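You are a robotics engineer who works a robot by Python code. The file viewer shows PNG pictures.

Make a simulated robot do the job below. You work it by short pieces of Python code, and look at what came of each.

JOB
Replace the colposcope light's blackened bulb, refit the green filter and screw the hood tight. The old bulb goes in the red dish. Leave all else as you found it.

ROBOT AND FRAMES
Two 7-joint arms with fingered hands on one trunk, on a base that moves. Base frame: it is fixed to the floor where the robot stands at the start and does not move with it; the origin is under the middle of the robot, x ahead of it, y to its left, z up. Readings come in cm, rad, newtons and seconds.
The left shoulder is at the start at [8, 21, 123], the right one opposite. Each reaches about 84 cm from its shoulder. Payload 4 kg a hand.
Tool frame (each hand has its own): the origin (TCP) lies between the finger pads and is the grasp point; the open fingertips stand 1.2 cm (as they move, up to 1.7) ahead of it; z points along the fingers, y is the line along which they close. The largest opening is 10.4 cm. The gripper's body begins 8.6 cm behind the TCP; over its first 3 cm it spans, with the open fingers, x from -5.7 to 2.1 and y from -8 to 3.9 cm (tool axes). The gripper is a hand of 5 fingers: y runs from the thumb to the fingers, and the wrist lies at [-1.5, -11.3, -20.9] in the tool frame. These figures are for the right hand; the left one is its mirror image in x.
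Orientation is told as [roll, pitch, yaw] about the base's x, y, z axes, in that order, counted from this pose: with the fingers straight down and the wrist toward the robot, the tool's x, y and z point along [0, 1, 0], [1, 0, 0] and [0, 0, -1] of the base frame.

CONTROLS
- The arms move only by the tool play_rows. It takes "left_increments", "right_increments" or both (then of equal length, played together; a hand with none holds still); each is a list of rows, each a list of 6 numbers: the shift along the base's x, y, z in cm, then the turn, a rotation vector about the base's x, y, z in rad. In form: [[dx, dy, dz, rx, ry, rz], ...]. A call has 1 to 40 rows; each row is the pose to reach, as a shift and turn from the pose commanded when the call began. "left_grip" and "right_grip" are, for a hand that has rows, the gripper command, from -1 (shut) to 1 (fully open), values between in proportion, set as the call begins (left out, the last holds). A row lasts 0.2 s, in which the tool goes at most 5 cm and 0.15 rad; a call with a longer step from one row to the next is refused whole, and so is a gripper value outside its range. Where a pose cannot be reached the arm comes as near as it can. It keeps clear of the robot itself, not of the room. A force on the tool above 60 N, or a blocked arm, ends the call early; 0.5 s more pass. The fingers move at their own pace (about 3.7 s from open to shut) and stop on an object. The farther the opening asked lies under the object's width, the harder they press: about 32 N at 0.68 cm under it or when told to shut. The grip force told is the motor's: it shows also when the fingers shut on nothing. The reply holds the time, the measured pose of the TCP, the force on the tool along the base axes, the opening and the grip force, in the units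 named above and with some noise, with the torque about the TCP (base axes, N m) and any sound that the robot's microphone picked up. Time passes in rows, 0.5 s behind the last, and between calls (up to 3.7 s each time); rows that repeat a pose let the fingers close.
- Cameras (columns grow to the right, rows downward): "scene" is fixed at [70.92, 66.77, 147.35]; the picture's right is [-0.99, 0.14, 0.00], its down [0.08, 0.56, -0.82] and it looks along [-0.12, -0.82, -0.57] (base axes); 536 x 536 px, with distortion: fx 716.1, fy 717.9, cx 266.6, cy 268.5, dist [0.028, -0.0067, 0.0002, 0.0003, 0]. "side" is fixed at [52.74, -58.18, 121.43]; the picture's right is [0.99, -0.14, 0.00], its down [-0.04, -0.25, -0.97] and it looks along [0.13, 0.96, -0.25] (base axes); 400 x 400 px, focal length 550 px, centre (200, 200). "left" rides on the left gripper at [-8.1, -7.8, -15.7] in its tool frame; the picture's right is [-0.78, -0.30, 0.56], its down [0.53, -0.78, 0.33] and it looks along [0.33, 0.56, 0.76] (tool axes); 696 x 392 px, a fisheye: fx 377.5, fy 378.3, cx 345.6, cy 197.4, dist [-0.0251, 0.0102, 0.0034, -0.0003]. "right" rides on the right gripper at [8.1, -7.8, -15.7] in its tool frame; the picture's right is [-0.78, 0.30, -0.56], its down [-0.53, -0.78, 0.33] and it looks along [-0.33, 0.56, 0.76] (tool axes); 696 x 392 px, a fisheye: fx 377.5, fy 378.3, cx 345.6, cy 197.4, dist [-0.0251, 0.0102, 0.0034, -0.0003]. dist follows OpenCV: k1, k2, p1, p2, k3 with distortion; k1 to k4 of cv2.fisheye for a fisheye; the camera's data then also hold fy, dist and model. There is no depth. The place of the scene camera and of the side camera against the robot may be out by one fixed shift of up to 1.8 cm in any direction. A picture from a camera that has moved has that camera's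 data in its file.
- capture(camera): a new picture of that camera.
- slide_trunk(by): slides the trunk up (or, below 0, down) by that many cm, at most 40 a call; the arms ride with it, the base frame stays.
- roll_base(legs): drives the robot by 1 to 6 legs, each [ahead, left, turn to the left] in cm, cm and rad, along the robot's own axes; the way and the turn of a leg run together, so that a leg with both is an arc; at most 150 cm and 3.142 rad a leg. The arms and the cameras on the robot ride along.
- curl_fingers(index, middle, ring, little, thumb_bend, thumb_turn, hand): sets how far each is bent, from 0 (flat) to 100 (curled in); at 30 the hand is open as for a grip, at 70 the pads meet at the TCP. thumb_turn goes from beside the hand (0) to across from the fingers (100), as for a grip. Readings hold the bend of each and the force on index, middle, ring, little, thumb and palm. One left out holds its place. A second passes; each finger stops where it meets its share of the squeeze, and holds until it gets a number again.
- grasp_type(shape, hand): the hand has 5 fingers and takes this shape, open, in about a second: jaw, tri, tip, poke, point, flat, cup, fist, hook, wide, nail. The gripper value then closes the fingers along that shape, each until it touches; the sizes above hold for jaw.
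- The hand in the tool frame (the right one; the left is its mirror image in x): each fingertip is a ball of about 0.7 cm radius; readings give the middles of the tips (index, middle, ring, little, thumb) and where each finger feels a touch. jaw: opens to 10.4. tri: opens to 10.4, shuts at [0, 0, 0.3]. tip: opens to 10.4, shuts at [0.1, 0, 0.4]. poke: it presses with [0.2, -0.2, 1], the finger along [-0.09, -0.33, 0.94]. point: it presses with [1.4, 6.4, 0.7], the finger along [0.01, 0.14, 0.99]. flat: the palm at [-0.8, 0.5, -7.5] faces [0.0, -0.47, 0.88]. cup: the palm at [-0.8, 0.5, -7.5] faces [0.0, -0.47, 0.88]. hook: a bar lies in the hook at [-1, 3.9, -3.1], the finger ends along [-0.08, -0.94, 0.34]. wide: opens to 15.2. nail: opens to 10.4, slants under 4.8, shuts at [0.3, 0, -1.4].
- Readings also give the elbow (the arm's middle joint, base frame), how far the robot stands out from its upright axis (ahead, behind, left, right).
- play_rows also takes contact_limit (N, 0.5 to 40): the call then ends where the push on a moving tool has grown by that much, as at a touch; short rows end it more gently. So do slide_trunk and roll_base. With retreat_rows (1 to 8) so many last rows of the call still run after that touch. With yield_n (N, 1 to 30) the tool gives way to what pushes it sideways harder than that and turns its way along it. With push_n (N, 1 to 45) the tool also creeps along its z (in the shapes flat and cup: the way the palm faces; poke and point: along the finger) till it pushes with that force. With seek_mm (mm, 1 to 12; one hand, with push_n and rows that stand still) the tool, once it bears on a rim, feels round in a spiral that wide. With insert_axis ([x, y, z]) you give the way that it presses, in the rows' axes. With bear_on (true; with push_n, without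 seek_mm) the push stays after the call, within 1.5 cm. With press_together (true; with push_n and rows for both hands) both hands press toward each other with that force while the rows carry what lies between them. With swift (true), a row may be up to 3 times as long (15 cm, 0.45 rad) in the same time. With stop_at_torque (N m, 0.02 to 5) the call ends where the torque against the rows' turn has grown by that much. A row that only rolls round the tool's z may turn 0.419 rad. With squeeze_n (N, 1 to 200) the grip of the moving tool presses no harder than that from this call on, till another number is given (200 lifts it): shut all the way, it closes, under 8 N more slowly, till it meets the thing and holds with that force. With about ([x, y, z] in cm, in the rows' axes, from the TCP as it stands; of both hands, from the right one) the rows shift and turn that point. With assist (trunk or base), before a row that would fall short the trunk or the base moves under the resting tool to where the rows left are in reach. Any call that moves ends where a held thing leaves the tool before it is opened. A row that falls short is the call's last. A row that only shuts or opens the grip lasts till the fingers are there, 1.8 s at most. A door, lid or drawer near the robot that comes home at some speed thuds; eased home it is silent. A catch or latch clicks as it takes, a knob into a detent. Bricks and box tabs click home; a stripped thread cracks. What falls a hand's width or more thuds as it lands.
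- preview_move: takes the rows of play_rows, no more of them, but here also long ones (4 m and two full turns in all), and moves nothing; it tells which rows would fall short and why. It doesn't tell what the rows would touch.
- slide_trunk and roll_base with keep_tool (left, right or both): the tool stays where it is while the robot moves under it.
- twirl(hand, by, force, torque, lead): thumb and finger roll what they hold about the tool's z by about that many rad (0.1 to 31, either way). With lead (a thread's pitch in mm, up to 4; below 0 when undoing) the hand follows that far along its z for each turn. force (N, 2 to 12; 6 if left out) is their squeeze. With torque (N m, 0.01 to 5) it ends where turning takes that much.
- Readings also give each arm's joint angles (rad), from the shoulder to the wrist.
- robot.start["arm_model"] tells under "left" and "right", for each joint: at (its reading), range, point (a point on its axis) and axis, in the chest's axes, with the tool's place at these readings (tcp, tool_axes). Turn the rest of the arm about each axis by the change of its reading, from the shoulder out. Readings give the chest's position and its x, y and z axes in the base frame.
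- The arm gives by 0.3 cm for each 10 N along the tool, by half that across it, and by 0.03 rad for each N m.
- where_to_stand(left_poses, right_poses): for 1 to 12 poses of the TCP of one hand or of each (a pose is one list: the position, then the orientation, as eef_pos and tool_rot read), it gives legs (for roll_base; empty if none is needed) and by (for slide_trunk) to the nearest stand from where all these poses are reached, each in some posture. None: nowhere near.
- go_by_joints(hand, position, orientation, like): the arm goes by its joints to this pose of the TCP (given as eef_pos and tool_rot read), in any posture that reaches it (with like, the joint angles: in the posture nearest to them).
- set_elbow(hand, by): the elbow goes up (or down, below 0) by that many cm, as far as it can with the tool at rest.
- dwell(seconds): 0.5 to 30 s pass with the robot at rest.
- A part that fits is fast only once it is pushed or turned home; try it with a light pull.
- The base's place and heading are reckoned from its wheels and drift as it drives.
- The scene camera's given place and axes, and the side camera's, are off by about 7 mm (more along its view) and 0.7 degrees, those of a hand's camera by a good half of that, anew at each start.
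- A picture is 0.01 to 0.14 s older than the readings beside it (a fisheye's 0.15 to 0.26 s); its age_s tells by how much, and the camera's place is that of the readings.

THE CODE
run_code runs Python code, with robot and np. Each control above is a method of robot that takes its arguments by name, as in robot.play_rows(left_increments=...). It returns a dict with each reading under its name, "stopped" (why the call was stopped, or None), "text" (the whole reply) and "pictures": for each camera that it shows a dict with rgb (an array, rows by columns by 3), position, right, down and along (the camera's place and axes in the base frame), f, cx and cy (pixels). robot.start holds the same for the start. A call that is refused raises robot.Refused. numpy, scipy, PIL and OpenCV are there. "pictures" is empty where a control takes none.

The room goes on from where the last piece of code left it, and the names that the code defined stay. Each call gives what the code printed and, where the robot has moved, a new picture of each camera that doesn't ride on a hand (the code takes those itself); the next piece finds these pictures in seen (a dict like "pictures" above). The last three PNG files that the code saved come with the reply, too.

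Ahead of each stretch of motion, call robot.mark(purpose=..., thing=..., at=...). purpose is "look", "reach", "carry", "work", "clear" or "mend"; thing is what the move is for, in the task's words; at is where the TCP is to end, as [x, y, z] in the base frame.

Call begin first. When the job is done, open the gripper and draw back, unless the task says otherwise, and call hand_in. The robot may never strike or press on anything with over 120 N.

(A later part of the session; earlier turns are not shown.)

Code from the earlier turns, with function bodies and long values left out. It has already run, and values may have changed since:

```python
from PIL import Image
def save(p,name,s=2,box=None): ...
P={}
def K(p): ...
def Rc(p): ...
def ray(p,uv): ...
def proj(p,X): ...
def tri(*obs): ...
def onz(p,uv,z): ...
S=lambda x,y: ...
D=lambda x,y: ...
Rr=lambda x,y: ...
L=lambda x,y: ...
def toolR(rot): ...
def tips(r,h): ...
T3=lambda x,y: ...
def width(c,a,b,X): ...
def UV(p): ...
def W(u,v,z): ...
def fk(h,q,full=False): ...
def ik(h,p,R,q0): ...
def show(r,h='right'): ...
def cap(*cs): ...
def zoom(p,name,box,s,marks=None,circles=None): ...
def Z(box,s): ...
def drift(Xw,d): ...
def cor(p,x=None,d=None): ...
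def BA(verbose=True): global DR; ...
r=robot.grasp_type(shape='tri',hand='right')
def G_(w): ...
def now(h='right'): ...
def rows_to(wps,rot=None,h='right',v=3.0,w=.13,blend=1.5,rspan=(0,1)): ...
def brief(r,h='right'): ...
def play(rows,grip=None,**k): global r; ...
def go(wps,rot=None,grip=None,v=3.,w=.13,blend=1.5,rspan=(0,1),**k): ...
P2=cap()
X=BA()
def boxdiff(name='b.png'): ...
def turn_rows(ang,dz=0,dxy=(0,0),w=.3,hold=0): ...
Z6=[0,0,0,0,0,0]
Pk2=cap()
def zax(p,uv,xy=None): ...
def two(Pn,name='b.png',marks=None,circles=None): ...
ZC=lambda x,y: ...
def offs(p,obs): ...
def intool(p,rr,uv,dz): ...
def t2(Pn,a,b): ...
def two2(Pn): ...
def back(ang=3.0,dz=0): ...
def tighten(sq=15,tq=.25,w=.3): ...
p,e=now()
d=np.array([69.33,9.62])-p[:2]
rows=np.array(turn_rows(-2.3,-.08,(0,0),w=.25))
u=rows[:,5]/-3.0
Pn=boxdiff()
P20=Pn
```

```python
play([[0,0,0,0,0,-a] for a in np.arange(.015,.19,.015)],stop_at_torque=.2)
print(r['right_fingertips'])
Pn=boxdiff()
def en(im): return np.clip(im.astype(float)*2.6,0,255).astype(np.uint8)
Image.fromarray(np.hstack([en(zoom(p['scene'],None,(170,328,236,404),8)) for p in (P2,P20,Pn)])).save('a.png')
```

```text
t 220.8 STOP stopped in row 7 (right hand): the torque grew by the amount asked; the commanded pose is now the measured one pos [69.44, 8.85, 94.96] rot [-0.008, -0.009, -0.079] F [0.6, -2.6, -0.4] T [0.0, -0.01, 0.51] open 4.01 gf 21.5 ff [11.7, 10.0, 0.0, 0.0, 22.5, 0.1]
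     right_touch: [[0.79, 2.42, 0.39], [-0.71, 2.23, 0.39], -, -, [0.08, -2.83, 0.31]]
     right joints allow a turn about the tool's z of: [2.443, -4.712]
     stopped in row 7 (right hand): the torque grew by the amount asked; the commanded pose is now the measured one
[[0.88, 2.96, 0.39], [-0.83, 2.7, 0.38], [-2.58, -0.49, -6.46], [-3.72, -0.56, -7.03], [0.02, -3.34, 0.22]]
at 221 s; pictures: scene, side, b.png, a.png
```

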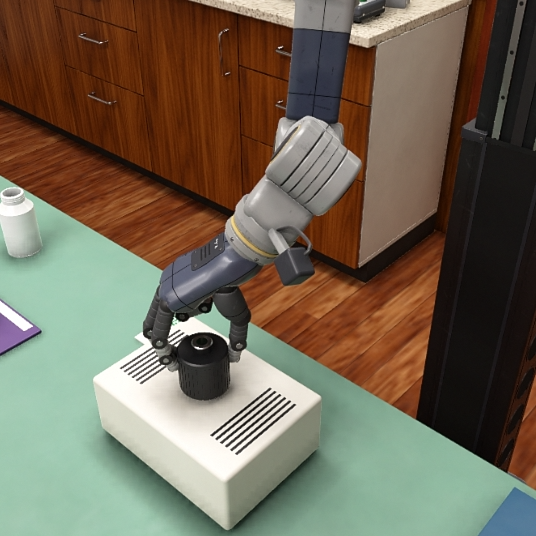

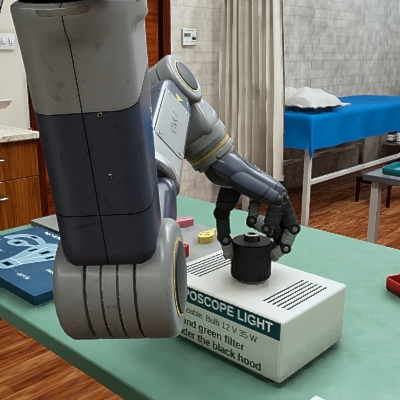

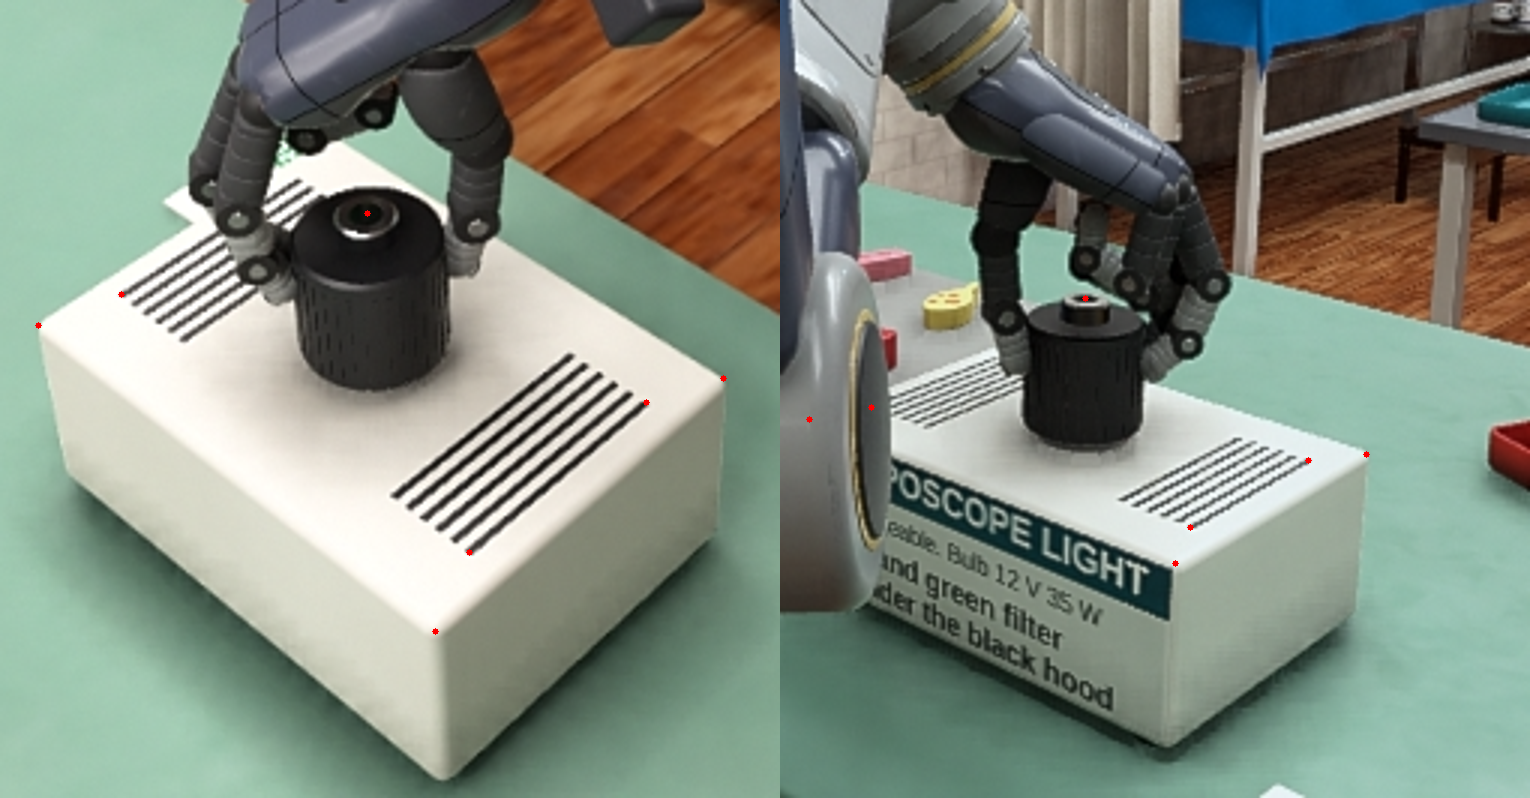

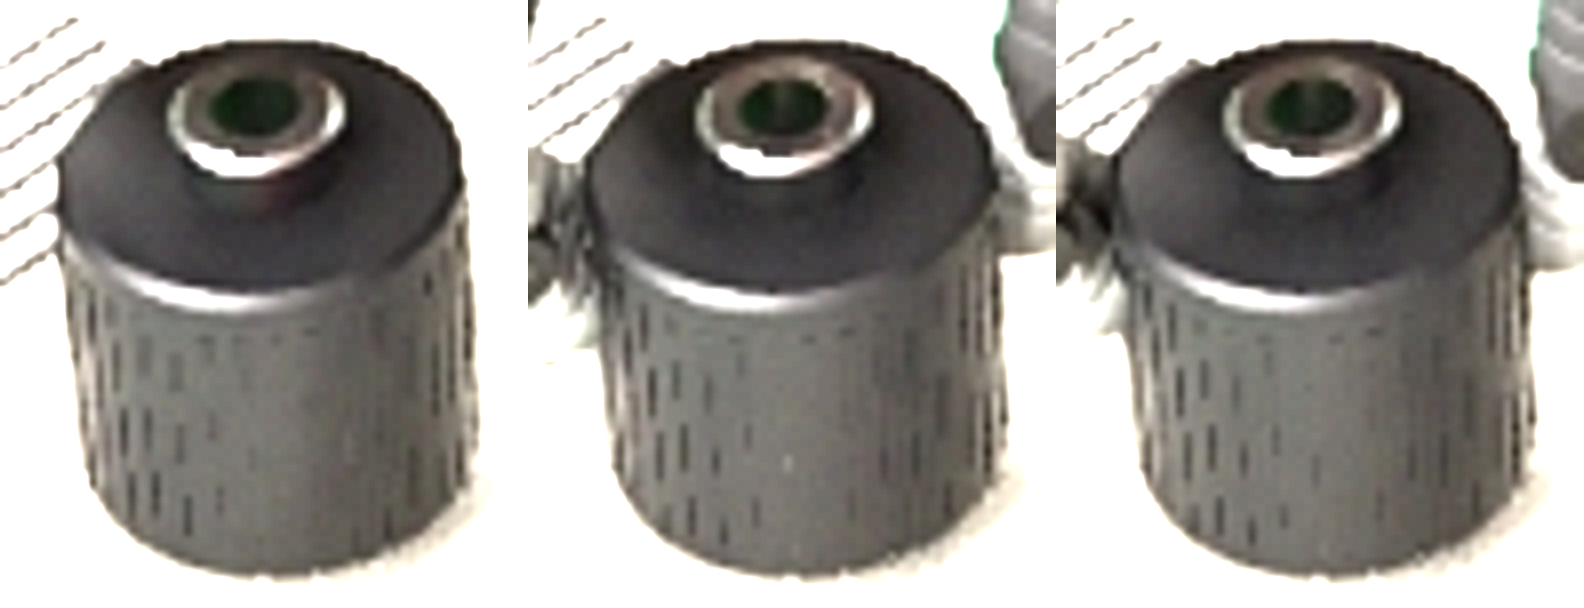

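```python
robot.mark(purpose='clear',thing='hood',at=[66,4,111])
play([Z6]*2,grip=1,squeeze_n=200)
go([[69.4,8.9,102],[66,4,111]],[0,0,.3],v=3,blend=1.5,rspan=(.3,1))
Pn=boxdiff()
zoom(Pn['right'],'a.png',(0,0,696,392),2,[X[k] for k in ['d1','gB','gF','hole']])
zoom(Pn['left'],'c.png',(0,0,696,392),2);
```

```text
t 222.7   pos [69.39, 8.98, 94.97] rot [-0.008, -0.008, -0.097] F [-0.5, 0.6, -0.7] T [0.0, -0.01, 0.01] open 10.31 gf 0.0 ff [0.0, 0.0, 0.0, 0.1, 0.0, 0.0]
     right_mean force: [0.11, -0.75, -0.48]
     right joints allow a turn about the tool's z of: [2.443, -4.712]
t 224.9   pos [66.02, 3.95, 110.92] rot [0.004, -0.004, 0.301] F [0.4, 0.4, 0.2] T [0.02, -0.03, -0.01] open 10.31 gf 0.1 ff [0.0, 0.0, 0.1, 0.0, 0.0, 0.1]
     right joints allow a turn about the tool's z of: [3.142, -0.698]
at 225 s; pictures: scene, side, b.png, a.png, c.png
```

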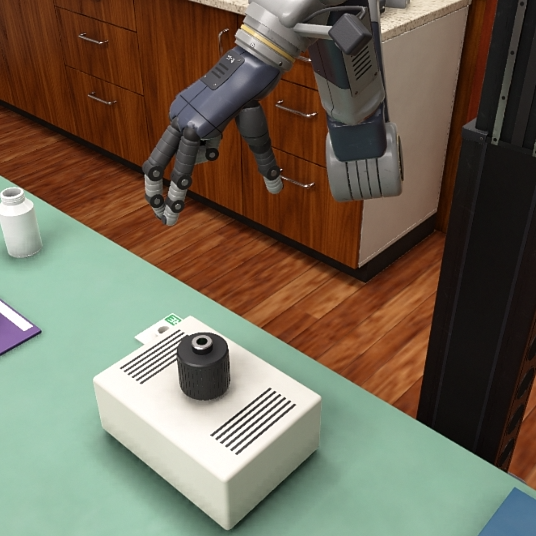

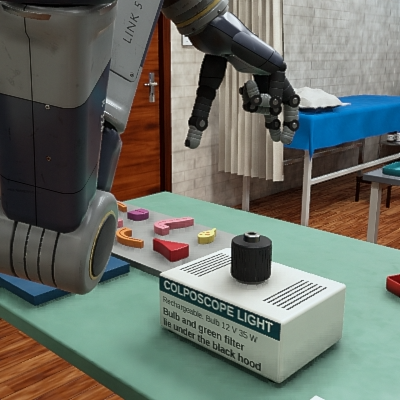

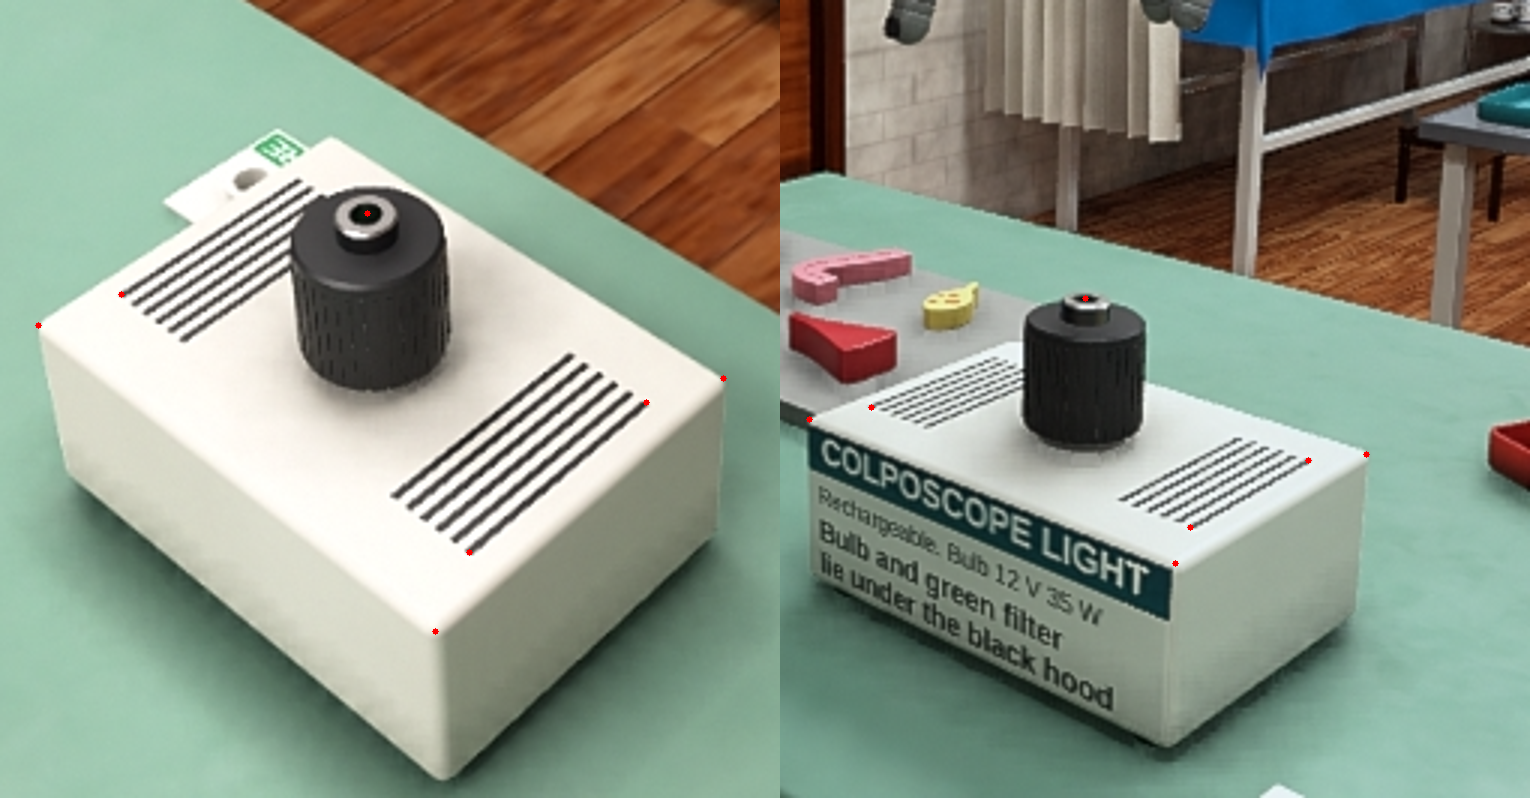

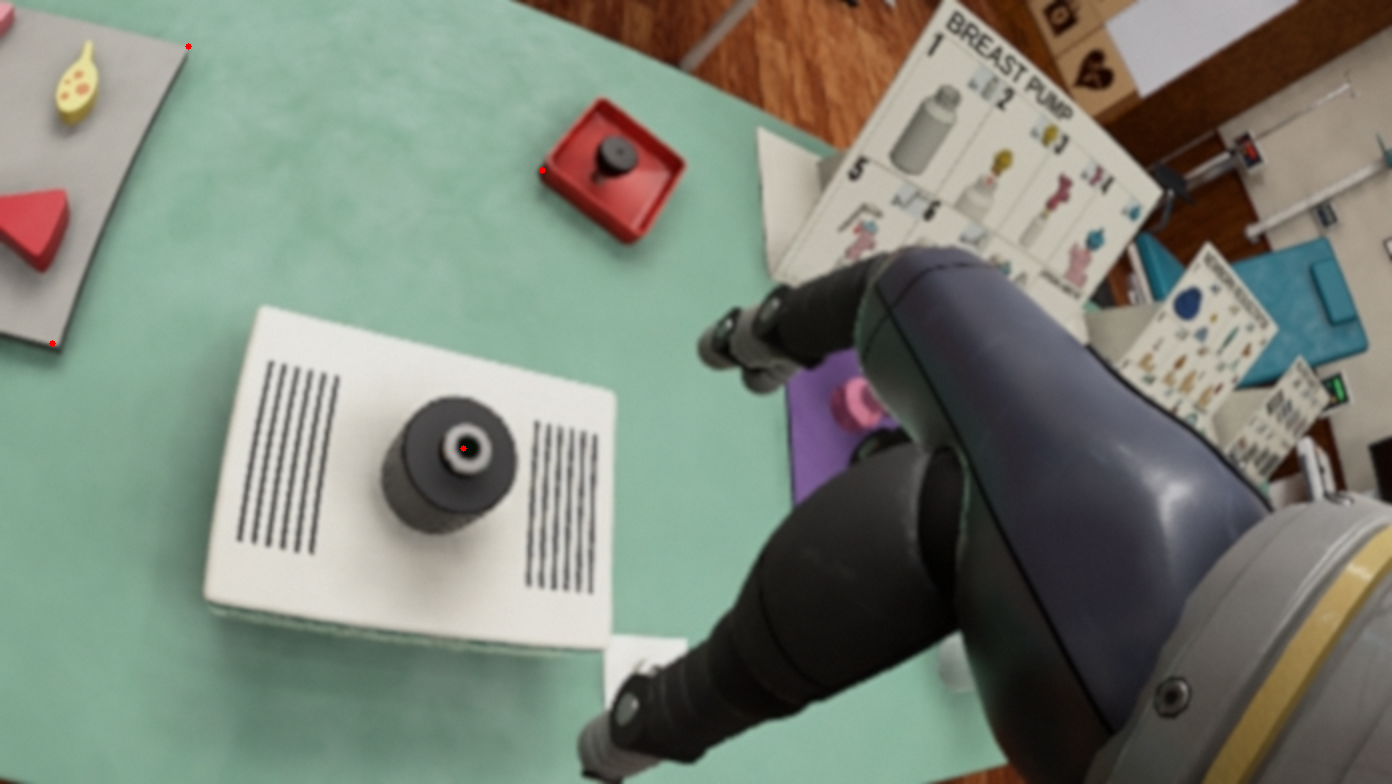

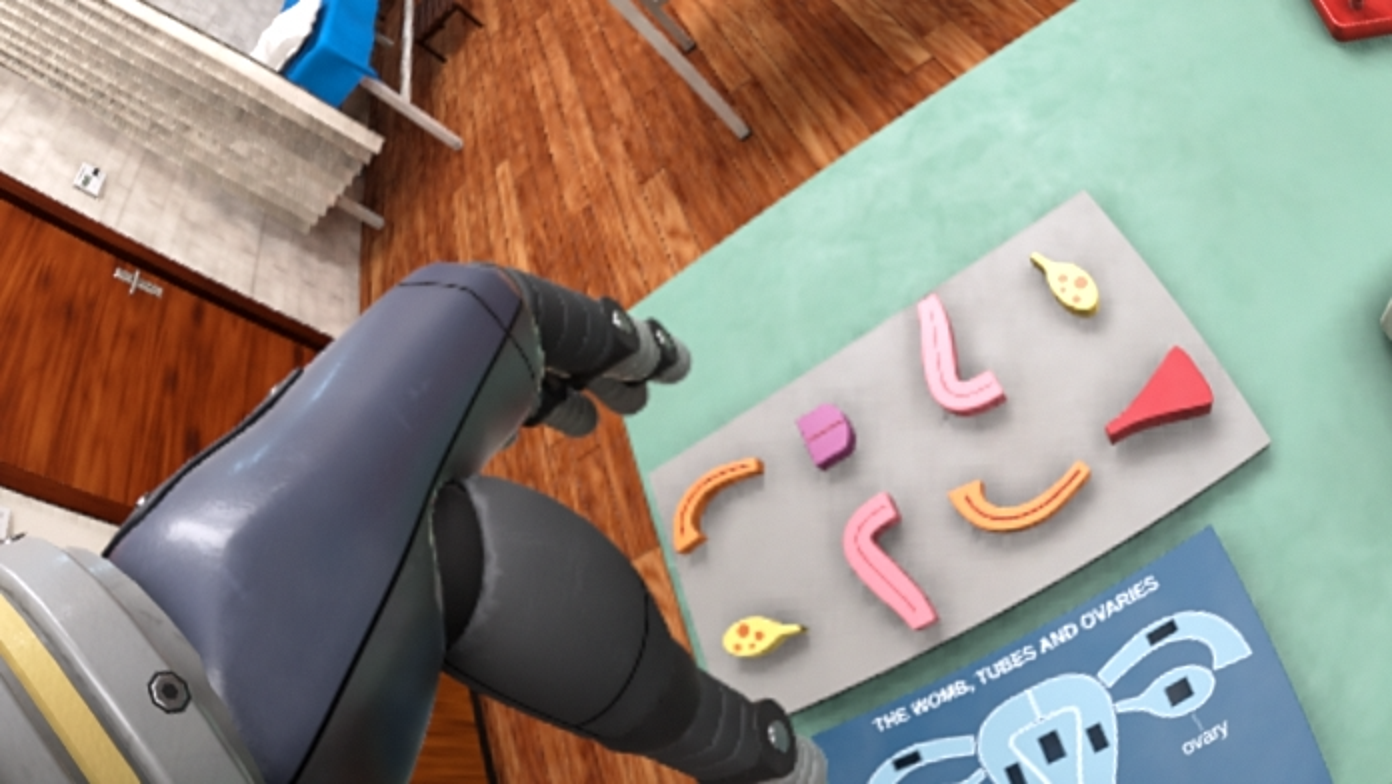

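Request:
hand_in()

```text
Handed in.
```

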